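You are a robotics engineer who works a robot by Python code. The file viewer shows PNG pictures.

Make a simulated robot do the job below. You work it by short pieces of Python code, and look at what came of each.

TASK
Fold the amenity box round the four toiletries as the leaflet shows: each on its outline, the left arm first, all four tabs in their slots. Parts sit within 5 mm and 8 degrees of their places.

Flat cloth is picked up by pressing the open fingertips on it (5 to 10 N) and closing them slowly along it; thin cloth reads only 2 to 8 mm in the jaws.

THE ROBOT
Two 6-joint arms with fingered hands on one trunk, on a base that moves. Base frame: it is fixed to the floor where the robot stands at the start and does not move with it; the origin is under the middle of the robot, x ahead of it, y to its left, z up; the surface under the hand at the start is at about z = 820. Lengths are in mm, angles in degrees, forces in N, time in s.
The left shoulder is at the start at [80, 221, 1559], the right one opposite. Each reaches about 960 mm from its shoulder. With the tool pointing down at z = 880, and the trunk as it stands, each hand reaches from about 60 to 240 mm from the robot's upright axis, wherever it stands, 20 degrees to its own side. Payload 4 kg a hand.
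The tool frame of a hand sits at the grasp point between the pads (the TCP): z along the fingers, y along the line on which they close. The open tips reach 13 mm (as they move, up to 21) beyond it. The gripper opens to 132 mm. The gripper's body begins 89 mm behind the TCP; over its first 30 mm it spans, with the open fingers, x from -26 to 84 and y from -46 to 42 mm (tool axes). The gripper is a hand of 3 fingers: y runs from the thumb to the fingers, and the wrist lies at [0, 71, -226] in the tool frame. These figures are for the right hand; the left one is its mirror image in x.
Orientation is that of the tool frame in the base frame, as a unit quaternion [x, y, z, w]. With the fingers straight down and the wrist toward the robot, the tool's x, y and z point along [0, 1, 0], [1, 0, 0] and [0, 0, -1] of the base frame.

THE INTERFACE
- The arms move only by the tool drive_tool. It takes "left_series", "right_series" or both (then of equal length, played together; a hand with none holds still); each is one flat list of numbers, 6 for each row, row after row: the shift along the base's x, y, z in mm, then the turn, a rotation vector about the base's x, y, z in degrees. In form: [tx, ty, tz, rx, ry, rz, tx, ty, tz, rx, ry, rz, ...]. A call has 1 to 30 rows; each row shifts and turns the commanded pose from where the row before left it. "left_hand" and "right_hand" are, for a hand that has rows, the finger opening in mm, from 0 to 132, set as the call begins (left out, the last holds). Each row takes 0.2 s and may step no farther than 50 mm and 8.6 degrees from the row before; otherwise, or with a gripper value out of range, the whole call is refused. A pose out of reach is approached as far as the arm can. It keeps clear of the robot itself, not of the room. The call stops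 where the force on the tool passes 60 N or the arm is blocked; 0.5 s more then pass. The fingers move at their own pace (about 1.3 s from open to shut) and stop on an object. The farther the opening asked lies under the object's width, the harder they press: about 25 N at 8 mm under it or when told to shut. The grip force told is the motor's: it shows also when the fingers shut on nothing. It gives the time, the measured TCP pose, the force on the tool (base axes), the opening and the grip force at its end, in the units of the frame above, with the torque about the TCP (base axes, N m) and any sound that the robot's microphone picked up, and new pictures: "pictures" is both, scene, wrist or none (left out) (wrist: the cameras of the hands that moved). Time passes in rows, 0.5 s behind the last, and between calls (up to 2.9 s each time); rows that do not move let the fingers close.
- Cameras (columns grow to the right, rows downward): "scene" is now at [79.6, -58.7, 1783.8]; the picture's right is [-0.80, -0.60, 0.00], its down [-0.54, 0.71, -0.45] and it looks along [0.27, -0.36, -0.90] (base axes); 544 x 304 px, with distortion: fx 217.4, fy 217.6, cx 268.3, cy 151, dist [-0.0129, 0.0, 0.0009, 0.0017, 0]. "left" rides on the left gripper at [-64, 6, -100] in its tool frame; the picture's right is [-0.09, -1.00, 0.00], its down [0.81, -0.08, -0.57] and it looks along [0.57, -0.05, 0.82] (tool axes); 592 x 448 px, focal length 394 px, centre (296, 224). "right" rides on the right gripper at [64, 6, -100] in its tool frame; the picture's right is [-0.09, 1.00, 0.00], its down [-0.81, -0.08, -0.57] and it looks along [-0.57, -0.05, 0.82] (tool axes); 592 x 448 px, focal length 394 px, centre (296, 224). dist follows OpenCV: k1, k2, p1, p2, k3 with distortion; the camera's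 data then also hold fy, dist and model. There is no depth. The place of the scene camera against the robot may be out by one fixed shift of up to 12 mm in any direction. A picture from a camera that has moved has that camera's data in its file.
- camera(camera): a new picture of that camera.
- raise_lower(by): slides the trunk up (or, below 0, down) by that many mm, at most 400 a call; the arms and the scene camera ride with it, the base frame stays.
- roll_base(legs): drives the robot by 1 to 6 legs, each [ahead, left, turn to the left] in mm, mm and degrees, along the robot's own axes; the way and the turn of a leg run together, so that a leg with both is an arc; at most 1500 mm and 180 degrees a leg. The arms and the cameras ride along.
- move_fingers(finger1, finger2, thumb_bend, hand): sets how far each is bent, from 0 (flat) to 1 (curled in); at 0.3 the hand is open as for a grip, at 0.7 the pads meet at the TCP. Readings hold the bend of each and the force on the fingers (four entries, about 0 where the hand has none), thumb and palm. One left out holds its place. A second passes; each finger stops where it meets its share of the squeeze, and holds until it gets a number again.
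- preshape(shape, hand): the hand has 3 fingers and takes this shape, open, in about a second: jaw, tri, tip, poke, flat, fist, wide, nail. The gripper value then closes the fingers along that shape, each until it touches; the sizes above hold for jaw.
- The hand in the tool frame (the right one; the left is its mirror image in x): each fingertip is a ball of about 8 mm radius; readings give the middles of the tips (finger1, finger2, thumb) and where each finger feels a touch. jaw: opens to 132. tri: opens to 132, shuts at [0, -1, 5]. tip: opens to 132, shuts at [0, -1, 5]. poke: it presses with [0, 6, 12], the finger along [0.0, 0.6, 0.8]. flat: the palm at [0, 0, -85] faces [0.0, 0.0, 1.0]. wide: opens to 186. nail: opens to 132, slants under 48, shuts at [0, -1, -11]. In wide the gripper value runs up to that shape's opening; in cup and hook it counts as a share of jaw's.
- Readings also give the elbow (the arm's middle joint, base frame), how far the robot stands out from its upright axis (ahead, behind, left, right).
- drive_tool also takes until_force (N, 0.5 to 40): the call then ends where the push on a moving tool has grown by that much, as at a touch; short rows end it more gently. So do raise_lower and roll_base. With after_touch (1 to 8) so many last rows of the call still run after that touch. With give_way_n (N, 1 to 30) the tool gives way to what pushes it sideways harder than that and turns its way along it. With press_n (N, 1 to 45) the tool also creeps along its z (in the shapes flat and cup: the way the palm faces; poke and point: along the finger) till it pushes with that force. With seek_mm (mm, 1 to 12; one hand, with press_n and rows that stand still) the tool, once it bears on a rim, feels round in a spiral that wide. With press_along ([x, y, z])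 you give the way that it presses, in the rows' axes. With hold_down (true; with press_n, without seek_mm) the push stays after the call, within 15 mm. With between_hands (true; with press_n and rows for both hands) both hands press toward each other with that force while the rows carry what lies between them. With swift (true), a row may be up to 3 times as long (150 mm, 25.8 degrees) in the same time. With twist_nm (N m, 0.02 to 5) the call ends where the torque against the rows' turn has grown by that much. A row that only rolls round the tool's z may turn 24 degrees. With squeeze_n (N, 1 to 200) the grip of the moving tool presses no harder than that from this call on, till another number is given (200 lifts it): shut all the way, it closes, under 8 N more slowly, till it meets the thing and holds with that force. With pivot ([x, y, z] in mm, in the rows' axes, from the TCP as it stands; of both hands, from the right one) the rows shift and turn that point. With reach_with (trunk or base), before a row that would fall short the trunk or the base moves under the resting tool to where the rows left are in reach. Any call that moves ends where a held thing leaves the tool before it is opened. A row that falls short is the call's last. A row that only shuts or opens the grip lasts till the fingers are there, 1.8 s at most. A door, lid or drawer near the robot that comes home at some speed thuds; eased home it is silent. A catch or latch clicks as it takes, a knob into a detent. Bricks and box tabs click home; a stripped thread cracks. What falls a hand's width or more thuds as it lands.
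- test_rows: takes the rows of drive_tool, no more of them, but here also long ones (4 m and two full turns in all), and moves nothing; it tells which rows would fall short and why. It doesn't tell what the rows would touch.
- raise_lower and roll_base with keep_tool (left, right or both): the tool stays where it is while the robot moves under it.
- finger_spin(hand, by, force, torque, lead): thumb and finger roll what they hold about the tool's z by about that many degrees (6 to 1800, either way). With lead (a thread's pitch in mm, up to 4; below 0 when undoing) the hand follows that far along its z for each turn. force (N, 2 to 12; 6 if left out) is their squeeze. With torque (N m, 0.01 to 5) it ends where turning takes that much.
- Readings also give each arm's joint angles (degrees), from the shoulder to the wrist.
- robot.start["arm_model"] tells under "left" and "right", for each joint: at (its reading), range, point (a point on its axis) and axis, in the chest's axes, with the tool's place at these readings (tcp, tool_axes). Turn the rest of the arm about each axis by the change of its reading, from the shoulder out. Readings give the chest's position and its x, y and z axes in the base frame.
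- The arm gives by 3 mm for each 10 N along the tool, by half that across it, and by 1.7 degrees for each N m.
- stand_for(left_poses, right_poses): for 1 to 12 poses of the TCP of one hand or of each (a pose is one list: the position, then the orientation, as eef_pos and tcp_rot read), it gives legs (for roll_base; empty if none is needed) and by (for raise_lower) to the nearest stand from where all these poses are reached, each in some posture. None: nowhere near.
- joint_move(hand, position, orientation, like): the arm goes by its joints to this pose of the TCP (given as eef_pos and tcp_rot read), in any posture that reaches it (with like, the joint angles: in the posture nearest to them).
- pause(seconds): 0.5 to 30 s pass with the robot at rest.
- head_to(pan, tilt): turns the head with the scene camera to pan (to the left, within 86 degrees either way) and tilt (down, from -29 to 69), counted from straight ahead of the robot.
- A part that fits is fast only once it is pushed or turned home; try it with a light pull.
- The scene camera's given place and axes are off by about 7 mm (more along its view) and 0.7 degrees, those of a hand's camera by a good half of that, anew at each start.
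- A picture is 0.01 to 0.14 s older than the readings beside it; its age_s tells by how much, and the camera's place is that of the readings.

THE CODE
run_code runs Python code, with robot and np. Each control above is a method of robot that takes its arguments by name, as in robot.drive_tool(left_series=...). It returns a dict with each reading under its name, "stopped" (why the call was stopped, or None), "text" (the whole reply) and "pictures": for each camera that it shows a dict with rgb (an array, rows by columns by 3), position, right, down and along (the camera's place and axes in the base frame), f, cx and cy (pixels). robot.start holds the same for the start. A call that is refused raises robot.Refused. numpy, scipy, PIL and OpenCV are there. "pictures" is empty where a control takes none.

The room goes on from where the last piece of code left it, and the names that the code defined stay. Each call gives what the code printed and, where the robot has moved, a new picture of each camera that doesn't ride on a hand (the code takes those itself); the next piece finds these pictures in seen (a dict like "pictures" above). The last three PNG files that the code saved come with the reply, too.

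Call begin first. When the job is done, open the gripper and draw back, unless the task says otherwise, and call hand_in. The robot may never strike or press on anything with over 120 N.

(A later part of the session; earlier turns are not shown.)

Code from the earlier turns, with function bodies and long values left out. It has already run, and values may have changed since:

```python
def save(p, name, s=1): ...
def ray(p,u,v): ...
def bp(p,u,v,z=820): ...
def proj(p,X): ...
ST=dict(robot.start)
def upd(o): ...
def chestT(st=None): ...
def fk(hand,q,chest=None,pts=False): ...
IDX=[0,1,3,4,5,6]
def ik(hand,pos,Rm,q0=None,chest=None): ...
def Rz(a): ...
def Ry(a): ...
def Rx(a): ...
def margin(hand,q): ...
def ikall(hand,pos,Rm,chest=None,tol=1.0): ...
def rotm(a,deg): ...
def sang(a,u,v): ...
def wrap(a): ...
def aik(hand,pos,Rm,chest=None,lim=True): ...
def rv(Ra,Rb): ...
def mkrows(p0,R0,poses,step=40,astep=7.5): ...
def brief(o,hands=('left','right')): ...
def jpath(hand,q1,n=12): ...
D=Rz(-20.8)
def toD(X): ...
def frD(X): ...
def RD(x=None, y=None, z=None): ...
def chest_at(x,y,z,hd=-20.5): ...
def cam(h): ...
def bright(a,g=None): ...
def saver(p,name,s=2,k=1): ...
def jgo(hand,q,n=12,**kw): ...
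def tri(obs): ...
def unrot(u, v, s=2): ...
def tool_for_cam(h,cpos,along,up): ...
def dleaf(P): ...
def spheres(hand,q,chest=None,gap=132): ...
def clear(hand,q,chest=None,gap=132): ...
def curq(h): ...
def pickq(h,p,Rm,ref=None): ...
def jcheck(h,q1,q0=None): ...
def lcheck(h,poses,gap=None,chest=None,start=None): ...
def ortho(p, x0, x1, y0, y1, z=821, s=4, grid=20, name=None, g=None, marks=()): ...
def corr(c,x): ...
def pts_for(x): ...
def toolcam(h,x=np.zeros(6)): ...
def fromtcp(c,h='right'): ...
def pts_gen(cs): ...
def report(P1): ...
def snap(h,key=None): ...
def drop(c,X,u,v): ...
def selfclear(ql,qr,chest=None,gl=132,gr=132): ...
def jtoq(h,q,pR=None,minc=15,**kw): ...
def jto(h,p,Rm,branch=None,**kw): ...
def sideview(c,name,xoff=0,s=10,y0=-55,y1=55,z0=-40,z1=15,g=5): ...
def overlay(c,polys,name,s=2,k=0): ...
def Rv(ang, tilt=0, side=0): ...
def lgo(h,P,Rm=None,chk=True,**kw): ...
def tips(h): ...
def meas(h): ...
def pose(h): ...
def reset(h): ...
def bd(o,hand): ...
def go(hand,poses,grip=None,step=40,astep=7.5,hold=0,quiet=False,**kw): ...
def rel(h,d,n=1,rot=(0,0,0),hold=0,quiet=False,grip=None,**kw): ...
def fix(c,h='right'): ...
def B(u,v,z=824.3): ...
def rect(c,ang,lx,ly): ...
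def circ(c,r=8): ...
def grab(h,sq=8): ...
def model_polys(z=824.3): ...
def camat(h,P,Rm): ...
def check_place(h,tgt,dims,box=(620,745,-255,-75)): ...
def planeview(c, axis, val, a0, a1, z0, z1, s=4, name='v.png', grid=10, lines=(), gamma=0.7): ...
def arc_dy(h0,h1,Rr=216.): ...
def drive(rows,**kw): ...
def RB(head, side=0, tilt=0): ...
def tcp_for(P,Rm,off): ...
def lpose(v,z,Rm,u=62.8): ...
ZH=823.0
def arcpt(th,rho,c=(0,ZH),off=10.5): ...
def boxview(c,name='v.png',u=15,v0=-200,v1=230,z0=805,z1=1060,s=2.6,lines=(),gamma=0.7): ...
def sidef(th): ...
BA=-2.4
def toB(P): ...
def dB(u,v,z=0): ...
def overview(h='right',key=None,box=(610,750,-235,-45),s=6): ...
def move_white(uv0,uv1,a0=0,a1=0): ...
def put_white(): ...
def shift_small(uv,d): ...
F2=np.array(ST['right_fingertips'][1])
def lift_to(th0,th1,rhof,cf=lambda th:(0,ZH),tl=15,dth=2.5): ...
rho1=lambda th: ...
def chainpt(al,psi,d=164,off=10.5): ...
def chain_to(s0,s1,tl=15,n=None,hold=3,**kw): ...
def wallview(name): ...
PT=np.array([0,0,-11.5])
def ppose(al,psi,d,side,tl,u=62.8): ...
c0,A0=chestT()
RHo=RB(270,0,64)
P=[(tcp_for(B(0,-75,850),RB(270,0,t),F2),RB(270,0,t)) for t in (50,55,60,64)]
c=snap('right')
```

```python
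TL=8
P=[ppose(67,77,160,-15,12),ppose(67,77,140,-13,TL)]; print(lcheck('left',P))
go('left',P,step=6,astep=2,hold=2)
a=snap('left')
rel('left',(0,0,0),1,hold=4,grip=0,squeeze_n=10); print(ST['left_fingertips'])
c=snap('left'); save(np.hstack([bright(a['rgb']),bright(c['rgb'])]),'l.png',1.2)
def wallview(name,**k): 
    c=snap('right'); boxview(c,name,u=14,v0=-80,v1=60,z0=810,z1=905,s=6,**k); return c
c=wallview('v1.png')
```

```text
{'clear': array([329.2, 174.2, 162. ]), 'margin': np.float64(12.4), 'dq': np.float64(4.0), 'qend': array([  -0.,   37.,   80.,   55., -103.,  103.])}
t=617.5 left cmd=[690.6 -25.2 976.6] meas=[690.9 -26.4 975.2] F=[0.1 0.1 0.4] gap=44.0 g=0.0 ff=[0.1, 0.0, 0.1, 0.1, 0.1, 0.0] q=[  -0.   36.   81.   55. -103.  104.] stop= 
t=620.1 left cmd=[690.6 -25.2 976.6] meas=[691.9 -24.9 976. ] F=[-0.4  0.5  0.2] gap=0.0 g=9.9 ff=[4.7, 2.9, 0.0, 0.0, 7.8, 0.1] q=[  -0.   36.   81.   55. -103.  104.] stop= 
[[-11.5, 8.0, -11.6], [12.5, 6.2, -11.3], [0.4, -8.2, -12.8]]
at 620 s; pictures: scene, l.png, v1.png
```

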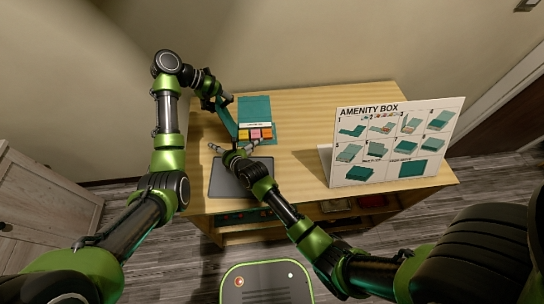

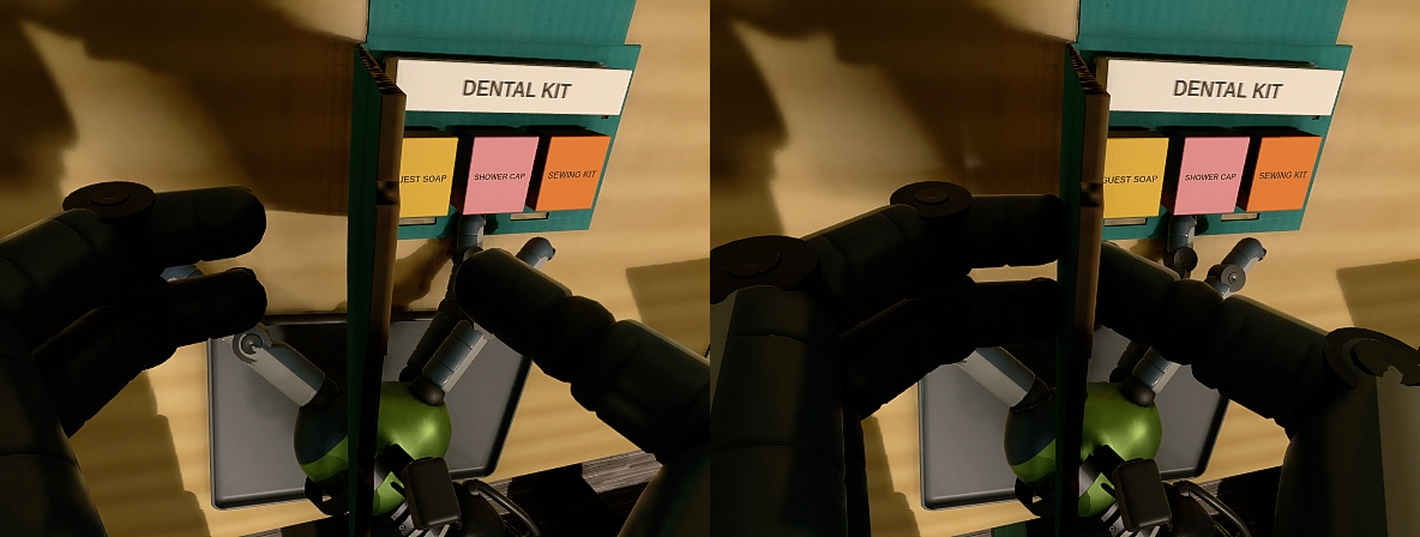

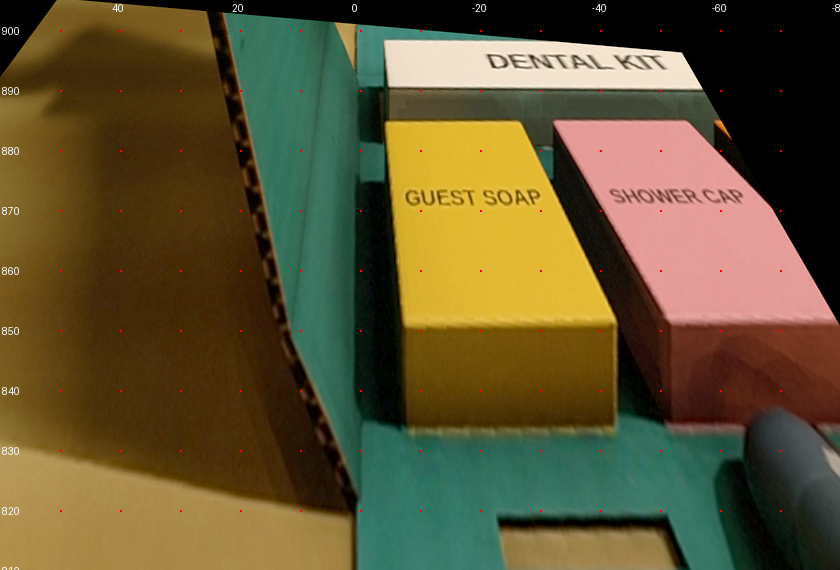

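```python
def psd(psi): return min(psi-90,30+0.35*(psi-120)) if psi>120 else psi-90
def pinch_to(s0,s1,d=140,hold=3,**kw):
    s0=np.array(s0,float); s1=np.array(s1,float); n=max(1,int(np.abs(s1-s0).max()/2))
    P=[ppose(s[0],s[1],d,psd(s[1]),TL) for s in [s0+(s1-s0)*t for t in np.linspace(0,1,n+1)[1:]]]
    r=lcheck('left',P); assert isinstance(r,dict) and r['margin']>0,r
    qe=[q for q in aik('left',*P[-1]) if q[5]<0][0]; sc=selfclear(qe,curq('right'),gl=10,gr=180); assert sc>15,sc
    return go('left',P,hold=hold,**kw)
def chainline(al,psi): return [(0,ZH),chainpt(al,psi,0,0),chainpt(al,psi,150,0)]
pinch_to((67,77),(82,107)); wallview('v1.png',lines=[chainline(82,107)]); print(toD(ST['right_force']))
pinch_to((82,107),(80,125)); wallview('v2.png',lines=[chainline(80,125)]); print(toD(ST['right_force']))
```

```text
t=623.8 left cmd=[687.3 -99.2 976.8] meas=[686.9 -99.4 977.5] F=[ 1.1 -1.   0.3] gap=0.0 g=10.5 ff=[3.3, 4.5, 0.0, 0.0, 7.5, 0.0] q=[ -19.   41.   78.   20. -104.  112.] stop= 
[-0.9  2.3 11.4]
t=626.3 left cmd=[ 685.7 -134.8  958.5] meas=[ 686.7 -136.8  959.9] F=[ 3.5 -1.4  4.2] gap=0.7 g=9.8 ff=[3.6, 6.7, 0.1, 0.0, 9.5, 0.1] q=[ -28.   45.   65.    4. -100.  116.] stop= 
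[-2.4  2.5 12.7]
at 626 s; pictures: scene, v1.png, v2.png
```

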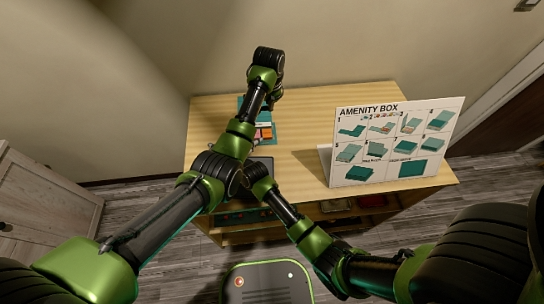

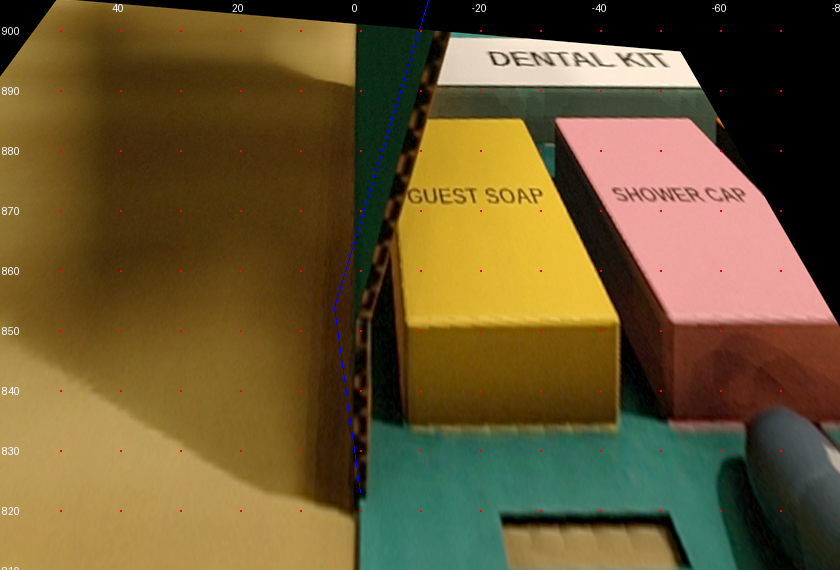

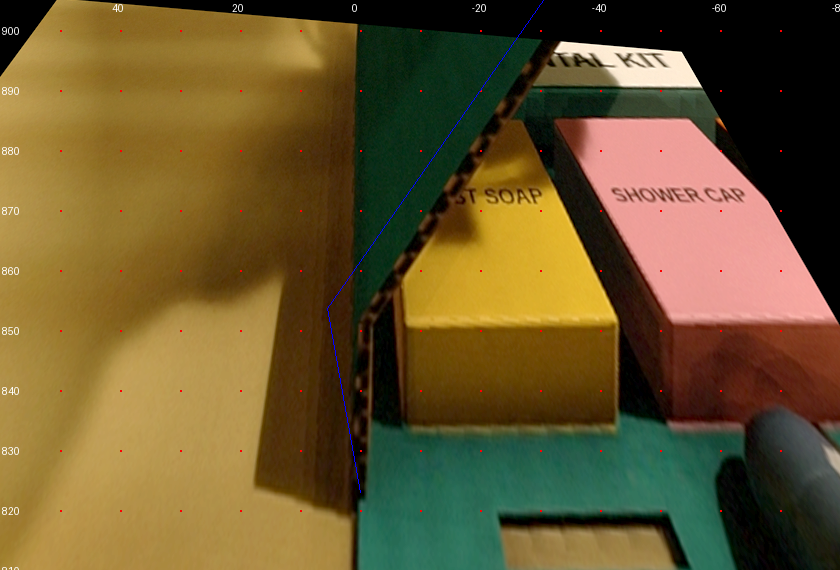

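```python
UO=62.8
def pinch_to(s0,s1,d=140,hold=3,**kw):
    s0=np.array(s0,float); s1=np.array(s1,float); n=max(1,int(np.abs(s1-s0).max()/2))
    S=[s0+(s1-s0)*t for t in np.linspace(0,1,n+1)]
    P=[ppose(s[0],s[1],d,psd(s[1]),TL) for s in S]
    rows=mkrows(*P[0],P[1:])+[np.zeros(6)]*hold
    qe=[q for q in aik('left',*P[-1]) if q[5]<0][0]; sc=selfclear(qe,curq('right'),gl=10,gr=180); assert sc>15 and margin('left',qe)>0,sc
    o=drive({'left':rows},**kw); bd(o,'left'); return o
rel('left',(1.2,0,0),2,hold=3)
pinch_to((80,125),(79,137)); wallview('v1.png',lines=[chainline(79,137)]); print(toD(ST['right_force']))
```

```text
t=627.4 left cmd=[ 686.9 -134.8  958.5] meas=[ 687.5 -138.5  959.8] F=[ 2.  -2.   4.5] gap=0.4 g=9.9 ff=[3.6, 6.2, 0.0, 0.0, 8.8, 0.0] q=[-28.  46.  65.   4. -99. 116.] stop= 
t=629.3 left cmd=[ 686.  -155.6  939.7] meas=[ 687.4 -158.1  941.9] F=[ 3.5 -1.2  2.4] gap=0.4 g=9.9 ff=[3.0, 7.9, 0.0, 0.0, 9.6, 0.1] q=[-30.  48.  56.  -0. -95. 117.] stop= 
[-2.   2.9 12. ]
at 629 s; pictures: scene, v1.png
```

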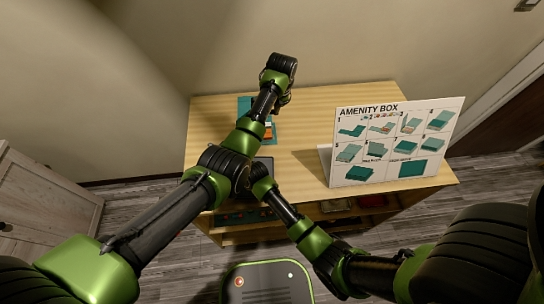

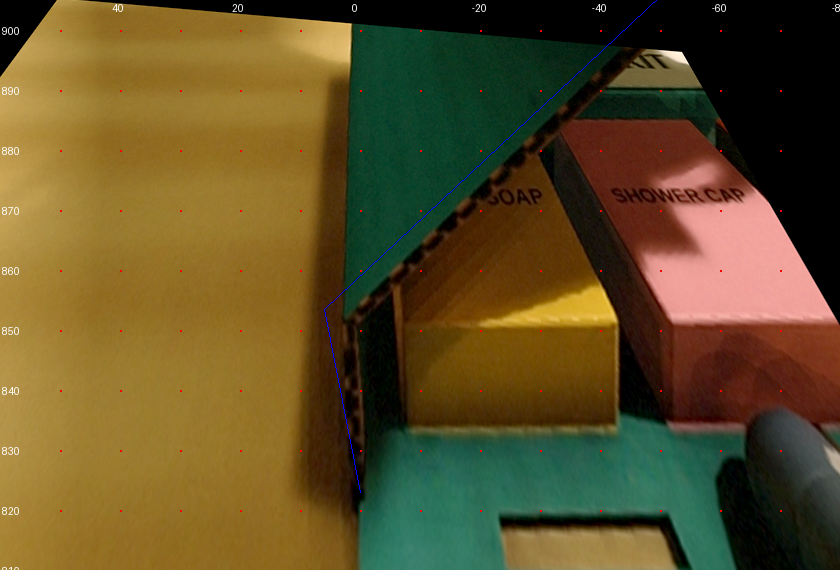

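```python
for al,psi in [(76,145),(74,150),(70,155),(66,160),(64,165)]:
    for sd in (38,44):
        s=[q for q in aik('left',*ppose(al,psi,140,sd,TL)) if q[5]<0]
        print(al,psi,sd,[(np.round(q[IDX]).tolist(),round(selfclear(q,curq('right'),gl=10,gr=180)),clear('left',q,gap=10)) for q in s])
```

```text
76 145 38 [([-31.0, 50.0, 48.0, -2.0, -91.0, 119.0], 80, array([ 96.3, 189.4, 105.3]))]
76 145 44 [([-33.0, 54.0, 40.0, -7.0, -89.0, 121.0], 91, array([ 76.3, 189.1, 100.7]))]
74 150 38 [([-32.0, 51.0, 45.0, -2.0, -88.0, 119.0], 82, array([ 88.4, 189.8,  94.7]))]
74 150 44 [([-33.0, 55.0, 36.0, -8.0, -86.0, 121.0], 87, array([ 68.8, 189.5,  90.1]))]
70 155 38 [([-32.0, 52.0, 42.0, -2.0, -86.0, 120.0], 79, array([ 82.5, 190.1,  83.2]))]
70 155 44 [([-34.0, 56.0, 32.0, -8.0, -83.0, 122.0], 79, array([ 63.4, 189.8,  78.6]))]
66 160 38 [([-32.0, 52.0, 39.0, -2.0, -83.0, 120.0], 71, array([ 78. , 190.2,  71.1]))]
66 160 44 [([-34.0, 58.0, 26.0, -8.0, -79.0, 123.0], 72, array([ 59.6, 189.9,  66.5]))]
64 165 38 [([-33.0, 53.0, 35.0, -2.0, -80.0, 120.0], 64, array([ 74.5, 190.4,  59. ]))]
64 165 44 []
at 629 s; pictures: none, as the robot has not moved
```

```python
def psd(psi): return min(psi-90,30+0.35*(psi-120)) if psi>120 else psi-90
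def meanF(h,t=4):
    o=upd(robot.pause(seconds=t)); F=toD(o[h+'_force']); T=toD(o[h+'_ft_torque']); print(h,'F',np.round(F,2).tolist(),'T',np.round(T,3).tolist(),o[h+'_finger forces']); return F,T
meanF('left')
pinch_to((79,137),(76,148)); wallview('v1.png',lines=[chainline(76,148)]); meanF('left')
pinch_to((76,148),(70,158)); wallview('v2.png',lines=[chainline(70,158)]); meanF('left'); saver(snap('left'),'l.png',1.5,0)
```

```text
left F [2.53, -1.6, 3.0] T [0.094, 0.089, -0.06] [2.9, 7.8, 0.1, 0.1, 9.4, 0.0]
t=635.0 left cmd=[ 685.3 -169.8  918.5] meas=[ 685.6 -171.3  920.1] F=[ 3.1 -1.8  2.2] gap=1.2 g=10.0 ff=[3.5, 8.6, 0.0, 0.1, 10.7, 0.0] q=[-33.  51.  45.  -4. -90. 120.] stop= 
left F [3.41, -1.38, 2.2] T [0.154, 0.101, -0.04] [3.2, 9.0, 0.0, 0.0, 10.7, 0.0]
t=640.7 left cmd=[ 684.9 -177.2  896.3] meas=[ 684.7 -176.9  898.1] F=[ 3.2 -0.6  2.2] gap=1.0 g=9.9 ff=[4.4, 10.6, 0.1, 0.1, 13.2, 0.0] q=[-34.  56.  32.  -7. -83. 122.] stop= 
left F [3.14, -0.09, 3.1] T [0.188, 0.125, -0.1] [4.9, 11.0, 0.0, 0.0, 14.1, 0.0]
at 645 s; pictures: scene, v1.png, v2.png, l.png
```

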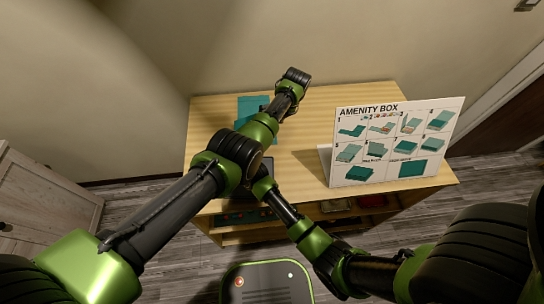

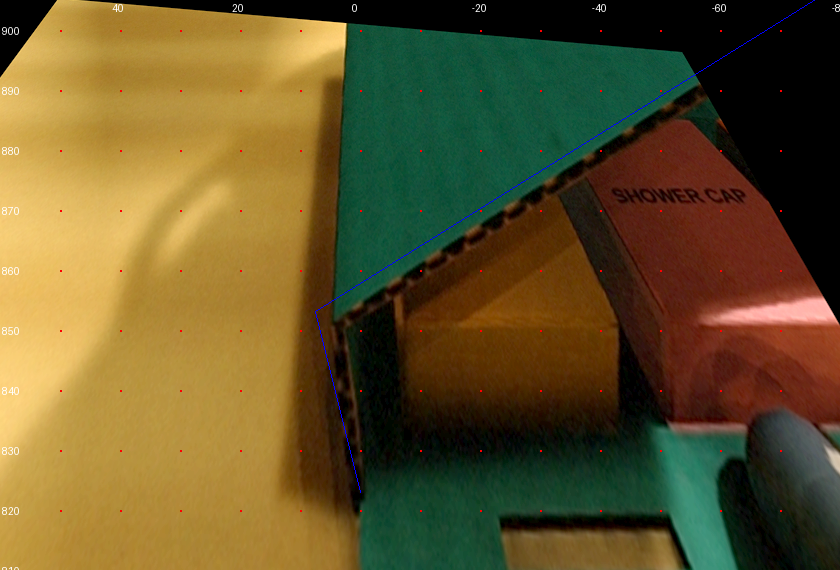

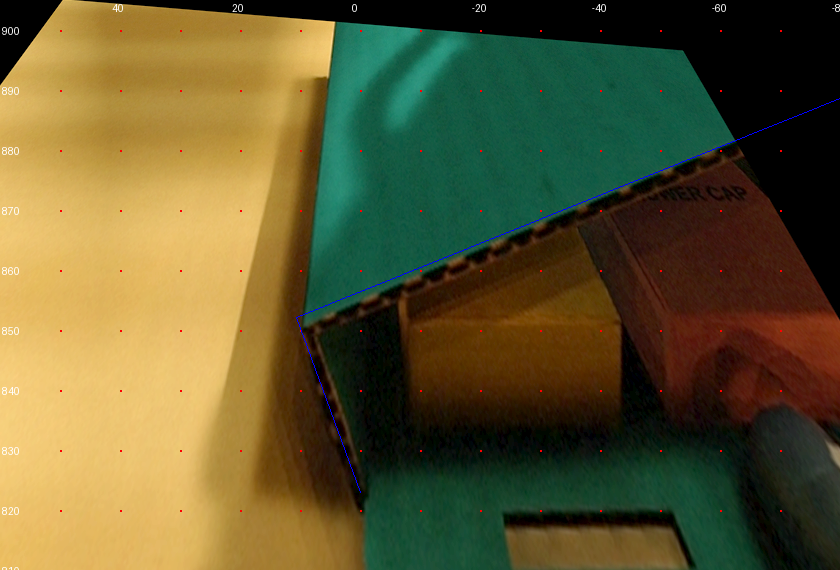

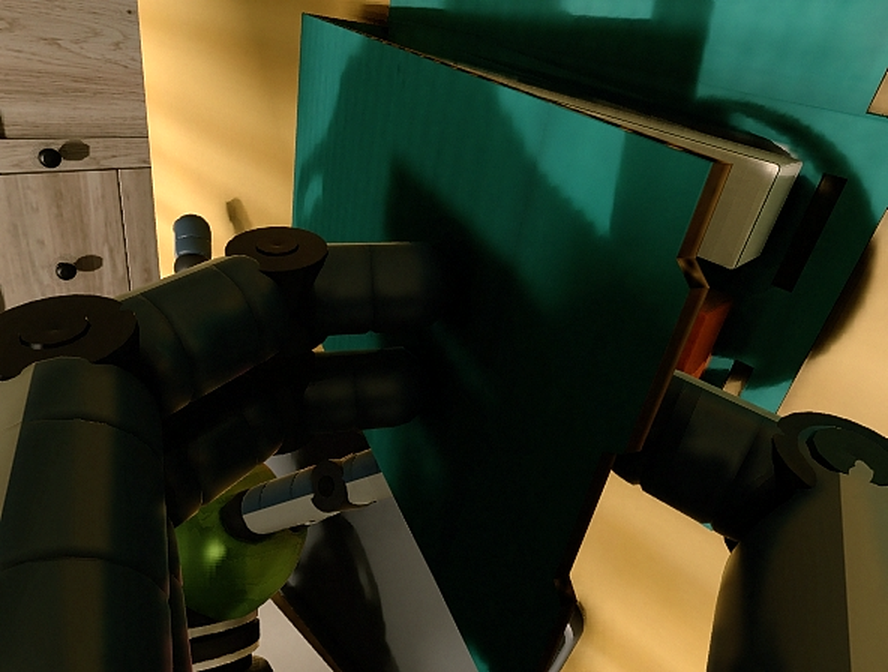

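```python
pinch_to((70,158),(53,157)); wallview('v1.png',lines=[chainline(53,157)])
pinch_to((53,157),(62,137)); wallview('v2.png',lines=[chainline(62,137)])
rel('left',(0,0,0),1,hold=4,grip=44); wallview('v3.png')
```

```text
t=647.2 left cmd=[ 685.3 -168.3  894.1] meas=[ 683.7 -170.2  897.6] F=[ 2.8 -1.1  1.1] gap=1.7 g=10.5 ff=[3.7, 9.7, 0.0, 0.1, 11.6, 0.0] q=[-33.  54.  35.  -7. -85. 122.] stop= 
t=650.5 left cmd=[ 686.3 -147.   936.6] meas=[ 685.3 -148.6  937. ] F=[ 2.1 -0.2  0.8] gap=1.3 g=9.6 ff=[2.7, 5.5, 0.0, 0.0, 7.7, 0.0] q=[-30.  47.  57.  -0. -96. 117.] stop= 
t=652.6 left cmd=[ 686.3 -147.   936.6] meas=[ 685.7 -148.7  936.5] F=[ 0.5 -0.9  0.6] gap=43.3 g=0.1 ff=[0.0, 0.0, 0.0, 0.0, 0.0, 0.0] q=[-30.  47.  57.  -0. -96. 117.] stop=
at 653 s; pictures: scene, v1.png, v2.png, v3.png
```

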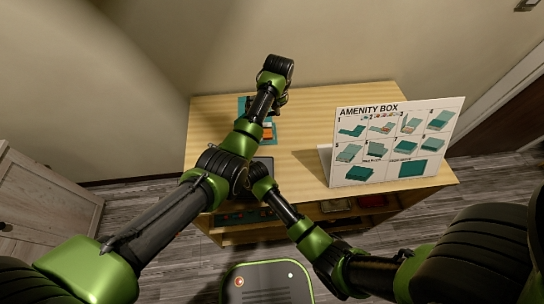

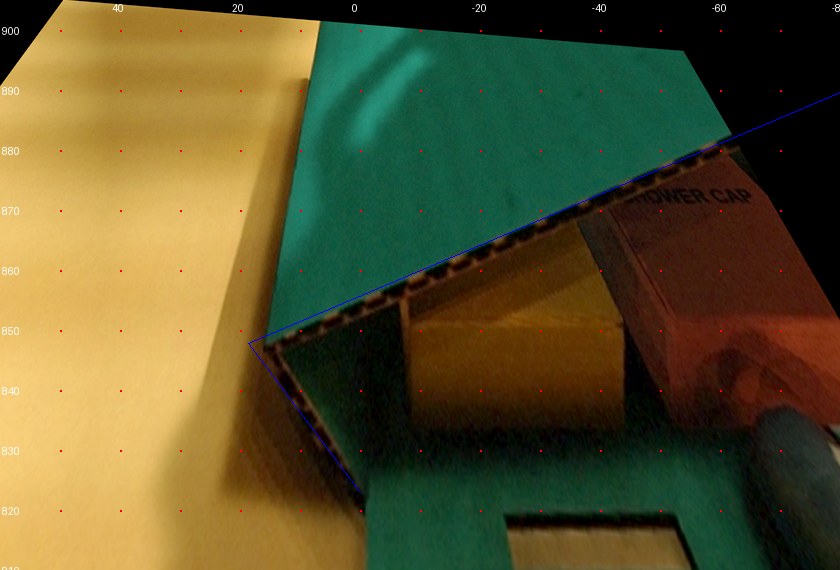

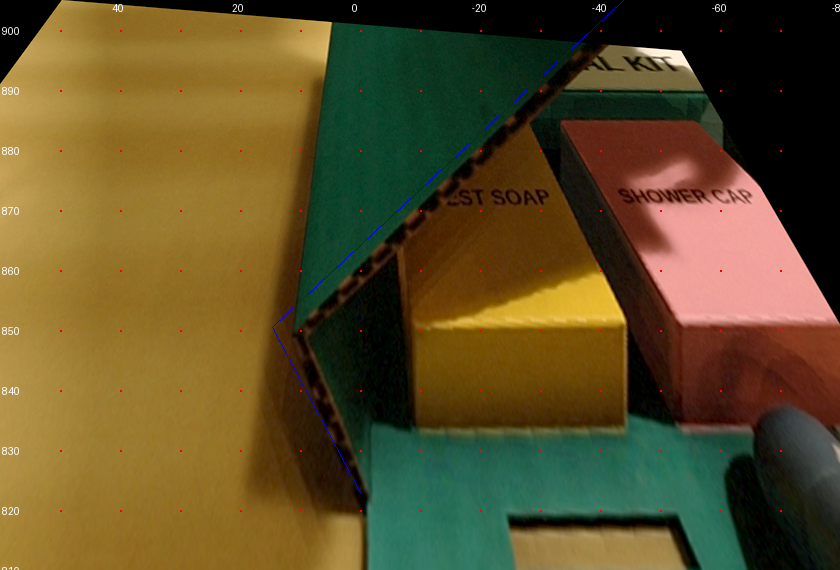

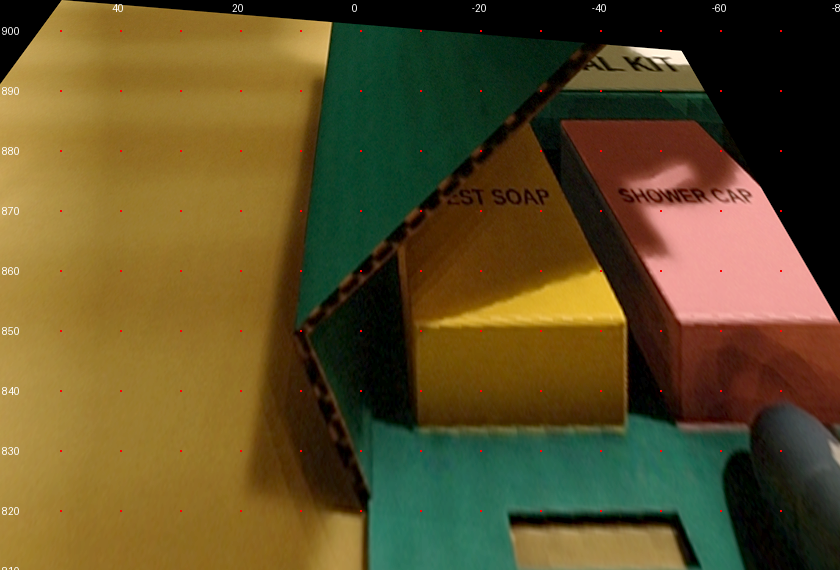

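```python
rel('left',dB(0,-50,47),7,quiet=True); rel('left',(0,0,50),2,quiet=True)
jtoq('left',np.array([5,30,0,100,40,-90,100.]))
reset('right'); rel('right',(0,0,15),5,quiet=True); rel('right',(-50,0,25),3,quiet=True)
o=upd(robot.move_fingers(finger1=0.0,finger2=0.0,thumb_bend=0.32,hand='left')); o=upd(robot.pause(seconds=1)); print(o['left_fingertips'])
upd(robot.preshape(shape='jaw',hand='right'))
LT=np.array(ST['left_fingertips'])
def Raz(az,el,roll,ydir):
    # tool z: azimuth az (box frame, deg, + = left), elevation el (down positive); y_tool starts along ydir, then rolled about z
    z=np.array([np.cos(np.radians(az))*np.cos(np.radians(el)),np.sin(np.radians(az))*np.cos(np.radians(el)),-np.sin(np.radians(el))])
    return D@Rz(BA)@D.T@RD(y=ydir,z=z)@Rz(roll)
def flap_pose(c3,psi3,s=14,u=29,el=0):
    d=np.array([np.cos(np.radians(psi3)),np.sin(np.radians(psi3))]); P=np.array(c3)+s*d
    y=np.array([0,np.sin(np.radians(psi3)),-np.cos(np.radians(psi3))])
    Rm=D@Rz(BA)@D.T@RD(y=y,z=[1,0,0]); return tcp_for(B(u,*P),Rm,[0,0,4.5]),Rm
c3=chainpt(68,136.5,153.5,0); print(c3)
QF=[]
for ps in (137,165,195,225,250):
    s=aik('right',*flap_pose(c3,ps),lim=False); QF.append([q for q in s if q[5]<0][0]); print(ps,[np.round(q[IDX]).tolist() for q in s],clear('right',s[0],gap=10))
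for az,el,roll in [(0,26,10),(-15,26,10),(-15,35,10),(-15,26,-10)]:
    Rm=Raz(az,el,roll,[0,1,0]); p=tcp_for(B(8.5,-30,831),Rm,LT[2]); s=[q for q in aik('left',p,Rm) if q[5]<0]
    print(az,el,roll,[toB(toD(p+Rm@t)).round().tolist() for t in LT],[(np.round(q[IDX]).tolist(),[round(selfclear(q,qf,gl=180,gr=20)) for qf in QF]) for q in s])
```

```text
t=657.5 left cmd=[ 732.6   80.2 1042.5] meas=[ 733.4   83.  1042.3] F=[ 0.  -0.9 -0.4] gap=43.3 g=0.1 ff=[0.0, 0.1, 0.1, 0.1, 0.0, 0.1] q=[  5.  30. 101.  40. -91. 100.] stop= 
[[-12.7, 64.3, -1.3], [11.7, 64.0, -1.1], [-0.3, -59.6, 5.1]]
(np.float64(-99.73216155449288), np.float64(957.4051268605616))
137 [[-35.0, 3.0, 102.0, 124.0, 78.0, -165.0], [-35.0, 3.0, 102.0, -56.0, -78.0, 15.0]] [157.1 323.2  80.1]
165 [[-31.0, 1.0, 106.0, 143.0, 70.0, -153.0], [-31.0, 1.0, 106.0, -37.0, -70.0, 27.0]] [153.8 324.4  86.3]
195 [[-26.0, -2.0, 108.0, 165.0, 57.0, -142.0], [-26.0, -2.0, 108.0, -15.0, -57.0, 38.0]] [149.1 325.5  79. ]
225 [[-22.0, -5.0, 107.0, -171.0, 40.0, -137.0], [-22.0, -5.0, 107.0, 9.0, -40.0, 43.0]] [119.1 326.2  79.4]
250 [[-20.0, -6.0, 103.0, -143.0, 25.0, -144.0], [-20.0, -6.0, 103.0, 38.0, -25.0, 36.0]] [103.  326.4  76.2]
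0 26 10 [[20.0, 108.0, 866.0], [9.0, 110.0, 844.0], [9.0, -30.0, 831.0]] [([-7.0, -5.0, 99.0, 50.0, -50.0, 43.0], [25, 25, 42, 46, 47])]
-15 26 10 [[49.0, 105.0, 851.0], [39.0, 107.0, 829.0], [9.0, -30.0, 831.0]] [([1.0, 1.0, 91.0, 65.0, -65.0, 28.0], [43, 53, 57, 49, 54])]
-15 35 10 [[50.0, 105.0, 846.0], [36.0, 107.0, 826.0], [9.0, -30.0, 831.0]] [([0.0, 3.0, 93.0, 58.0, -70.0, 42.0], [38, 45, 53, 43, 46])]
-15 26 -10 [[28.0, 109.0, 807.0], [16.0, 103.0, 786.0], [9.0, -30.0, 831.0]] [([1.0, -1.0, 86.0, 82.0, -57.0, 30.0], [43, 61, 52, 43, 46])]
at 664 s; pictures: scene
```

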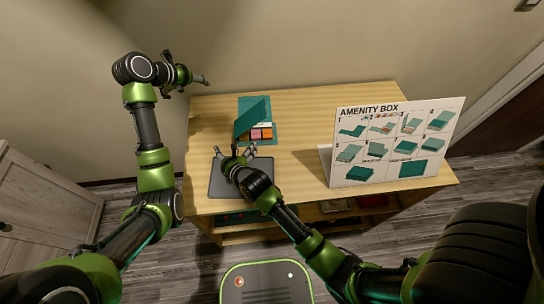

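```python
p,Rm=flap_pose(c3,137,u=-35); print(lcheck('right',[(p,Rm)]))
jto('right',p,Rm,branch=-1,grip=40,hold=3)
o=upd(robot.pause(seconds=1)); LT=np.array(o['left_fingertips']); print(LT,o['left_bend'])
RLh=Raz(-15,28,20,[0,1,0]); p=tcp_for(B(8.5,-30,831),RLh,LT[2]); print([toB(toD(p+RLh@t)).round().tolist() for t in LT],aik('left',p,RLh))
c=snap('right'); saver(c,'r.png',1.5,1); boxview(c,'v1.png',u=15,v0=-170,v1=-30,z0=900,z1=1020,s=7,lines=[chainline(68,136.5)[1:]+[chainpt(68,136.5,186,0)]])
```

```text
{'clear': array([138.2, 374.6,  29.1]), 'margin': np.float64(30.4), 'dq': np.float64(3.7), 'qend': array([-41.,  -4., 110., -58., -84.,  18.])}
t=670.3 right cmd=[ 580.4 -171.6  966.4] meas=[ 580.4 -171.7  964.6] F=[-0.3  0.2  0. ] gap=38.8 g=0.1 ff=[0.0, 0.0, 0.0, 0.1, 0.0, 0.0] q=[-42.  -4. 110. -58. -84.  18.] stop= 
[[-12.3 102.5 -12.2]
 [ 11.3 102.3 -12.1]
 [  0.  -72.1   4.7]] [0.0, 0.01, 0.32]
[[60.0, 129.0, 884.0], [51.0, 137.0, 863.0], [9.0, -30.0, 831.0]] [array([  -0.1,    2.9,    0. ,   93.5, -124.1,   70.4, -150.4]), array([ -0.1,   2.9,   0. ,  93.5,  55.9, -70.4,  29.6])]
at 671 s; pictures: scene, r.png, v1.png
```

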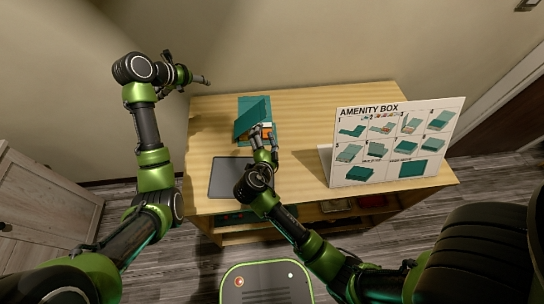

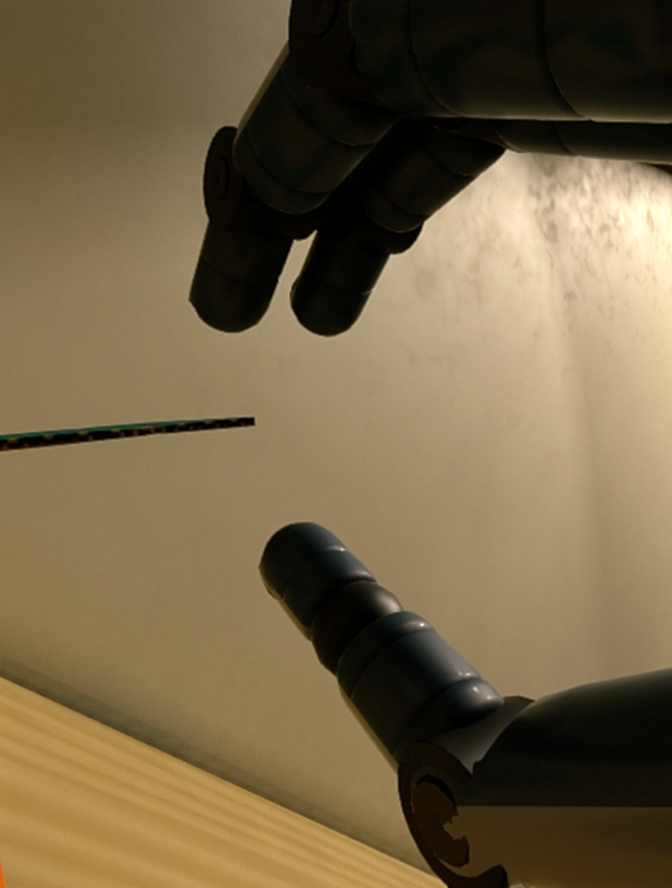

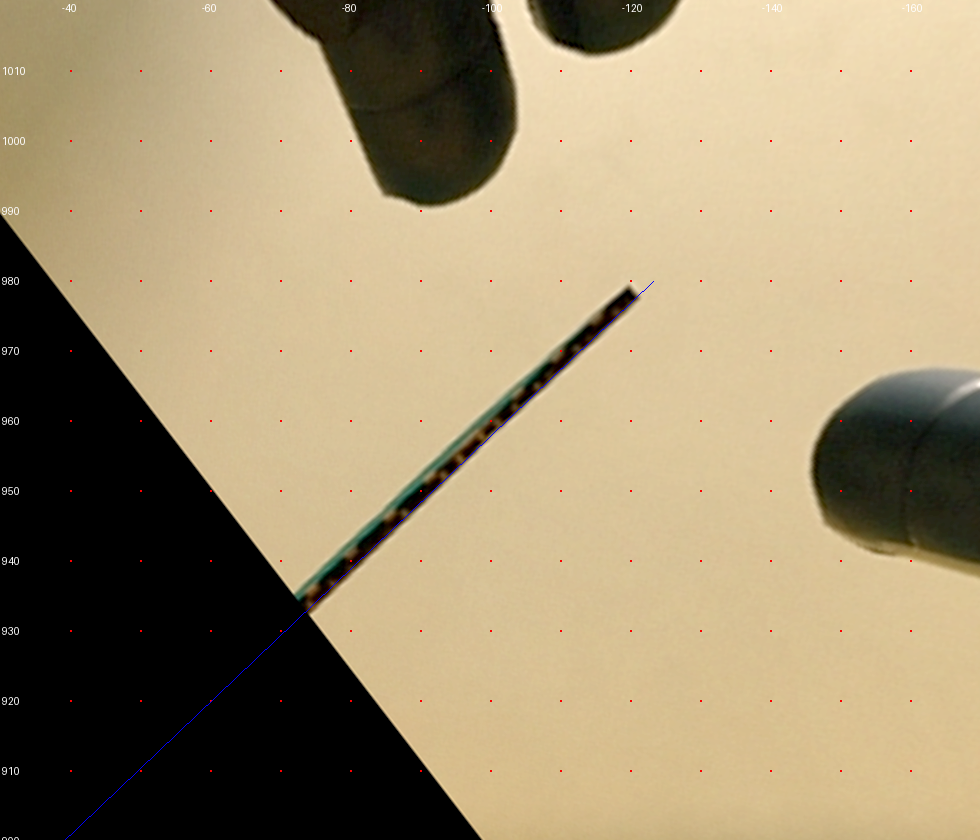

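```python
c3=np.array([-99.1,958.3])
jto('left',tcp_for(B(-10,-20,880),RLh,LT[2]),RLh,branch=-1,minc=10,hold=1)
go('left',[(tcp_for(B(7.5,-30,842),RLh,LT[2]),RLh)],step=8,hold=2); print([toB(t).round(1).tolist() for t in tips('left')])
c=snap('left'); saver(c,'l.png',1.5,0)
ortho(c,600,700,-150,-40,z=823.5,s=6,grid=10,name='o1.png',marks=model_polys()[-1:]+[circ(tips('left')[2])])
```

```text
t=674.1 left cmd=[638.1 -16.5 896.5] meas=[639.2 -14.9 897.3] F=[-0.5 -1.2  0. ] gap=161.3 g=0.0 ff=[0.1, 0.1, 0.0, 0.0, 0.1, 0.1] q=[  2.   1. 105.  55. -77.  36.] stop= 
t=675.8 left cmd=[655.1 -27.3 858.3] meas=[655.8 -26.2 858.1] F=[-0.3 -0.   0.3] gap=161.3 g=0.1 ff=[0.0, 0.1, 0.0, 0.0, 0.0, 0.0] q=[  0.   3.  96.  55. -72.  31.] stop= 
[[59.6, 129.7, 894.7], [49.7, 141.1, 875.9], [7.6, -29.8, 842.0]]
at 676 s; pictures: scene, l.png, o1.png
```

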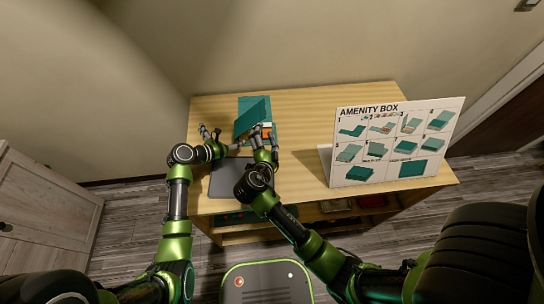

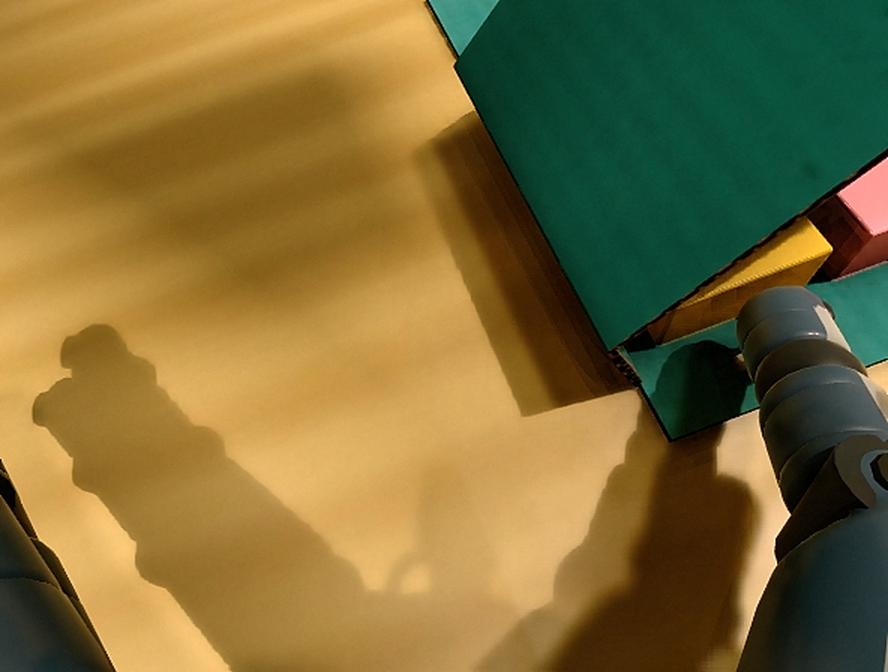

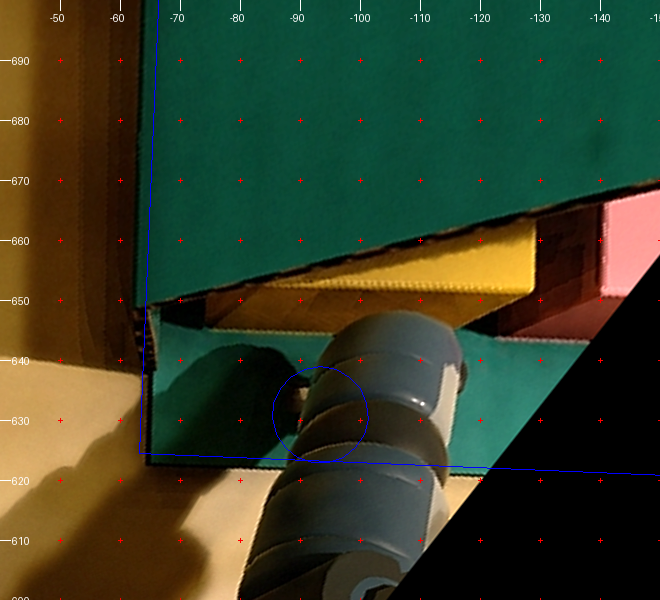

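```python
rel('left',(-0.5,0,-14),18,until_force=2); print(toB(tips('left')[2]))
rel('left',(0,0,0),1,hold=6,press_n=10,press_along=[0,0,-1],hold_down=True); print(toB(tips('left')[2]))
go('right',[flap_pose(c3,137,s=14.5,u=0)],step=10,quiet=True)
go('right',[flap_pose(c3,137,s=14.5,u=30)],step=5,until_force=2)
a=snap('right')
rel('right',(0,0,0),1,hold=4,grip=0,squeeze_n=22); print(ST['right_fingertips'])
c=snap('right'); save(np.hstack([np.rot90(bright(a['rgb'])),np.rot90(bright(c['rgb']))]),'r.png',1.3)
```

```text
t=679.6 left cmd=[654.7 -27.3 848.8] meas=[654.  -25.5 848.8] F=[1.4 0.1 0.4] gap=161.8 g=0.3 ff=[0.0, 0.0, 0.1, 0.0, 0.8, 0.0] q=[  0.   2.  94.  56. -71.  30.] stop=stopped in row 16 (left hand): the force on the tool changed by as much as  
[  7.2 -29.8 832.4]
t=681.7 left cmd=[654.2 -25.3 846.3] meas=[654.2 -25.3 846.3] F=[0.6 0.4 8.3] gap=160.0 g=4.4 ff=[0.1, 0.1, 0.1, 0.1, 9.0, 0.0] q=[  1.   2.  93.  58. -70.  29.] stop= 
[  7.1 -25.9 831.4]
t=686.2 right cmd=[ 645.2 -174.   968.1] meas=[ 644.2 -174.   967.7] F=[-0.4 -0.4  0.7] gap=38.8 g=0.0 ff=[0.0, 0.0, 0.1, 0.0, 0.0, 0.0] q=[-35.   3. 102. -56. -78.  15.] stop= 
t=688.5 right cmd=[ 645.2 -174.   968.1] meas=[ 644.4 -174.2  967.4] F=[ 1.1 -0.2 -0.2] gap=0.1 g=22.0 ff=[9.7, 12.3, 0.0, 0.1, 22.2, 0.0] q=[-35.   3. 102. -56. -78.  15.] stop= 
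[[11.8, 6.6, 3.8], [-12.0, 6.3, 5.3], [0.0, -7.9, 2.4]]
at 689 s; pictures: scene, r.png
```

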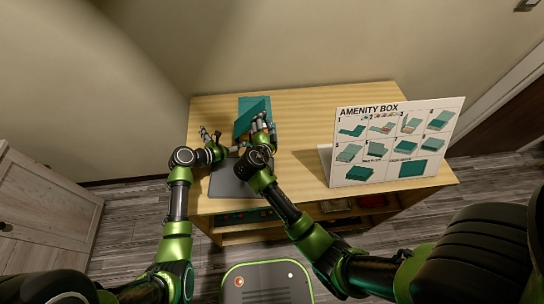

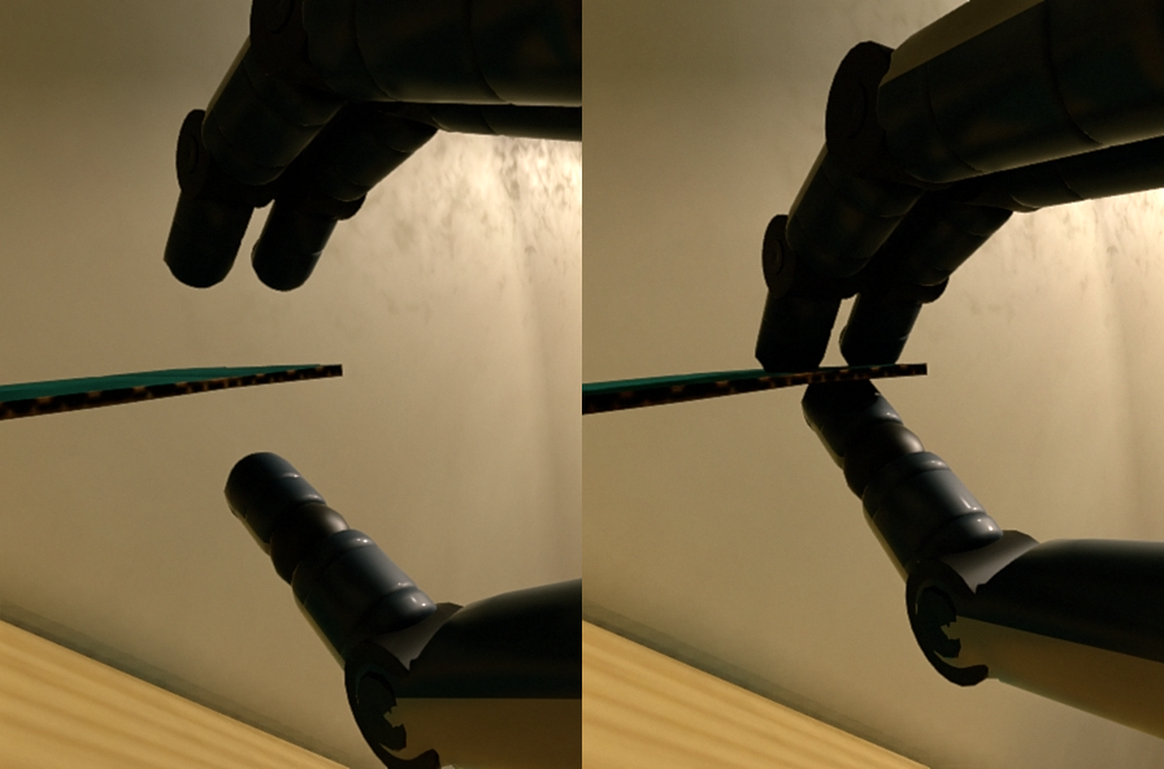

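```python
def flap_to(a,b,s=14.5,u=30,c3a=None,c3b=None,hold=3,**kw):
    c3a=c3 if c3a is None else np.array(c3a); c3b=c3a if c3b is None else np.array(c3b)
    n=max(1,int(max(abs(b-a)/3,np.linalg.norm(c3b-c3a)/4))); P=[flap_pose(c3a+(c3b-c3a)*t,a+(b-a)*t,s,u) for t in np.linspace(0,1,n+1)]
    rows=mkrows(*P[0],P[1:])+[np.zeros(6)]*hold
    qe=[q for q in aik('right',*P[-1]) if q[5]<0][0]; sc=selfclear(curq('left'),qe,gl=180,gr=10); assert sc>15,sc
    for i in range(0,len(rows),30): o=drive({'right':rows[i:i+30]},**kw)
    bd(o,'right'); return o
def flapview(name,v0=-160,v1=-40,z0=900,z1=1000):
    c=snap('right'); boxview(c,name,u=15,v0=v0,v1=v1,z0=z0,z1=z1,s=7); return c
flap_to(137,182); flapview('v1.png'); print(ST['right_fingertips'],toD(ST['left_force']))
flap_to(182,227); c=flapview('v2.png'); print(ST['right_fingertips'],toD(ST['left_force'])); saver(snap('left'),'l.png',1.2,0)
```

```text
t=692.6 right cmd=[ 644.9 -177.9  957.6] meas=[ 644.1 -178.2  957.2] F=[-1.2 -0.5  0.1] gap=0.1 g=22.6 ff=[8.9, 13.6, 0.0, 0.0, 22.7, 0.0] q=[-28.  -1. 108. -25. -63.  34.] stop= 
[[11.8, 6.6, 3.8], [-11.6, 7.3, 4.9], [0.0, -7.9, 2.4]] [2.4 1.3 9.5]
t=696.3 right cmd=[ 645.1 -173.3  947.5] meas=[ 644.6 -172.8  946.3] F=[-2.4  0.2 -0.2] gap=0.1 g=22.1 ff=[8.9, 13.6, 0.0, 0.1, 23.0, 0.0] q=[-22.  -5. 107.  10. -38.  44.] stop= 
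[[11.8, 6.6, 3.8], [-11.6, 7.3, 4.9], [0.0, -7.9, 2.4]] [2.4 1.6 9.5]
at 696 s; pictures: scene, v1.png, v2.png, l.png
```

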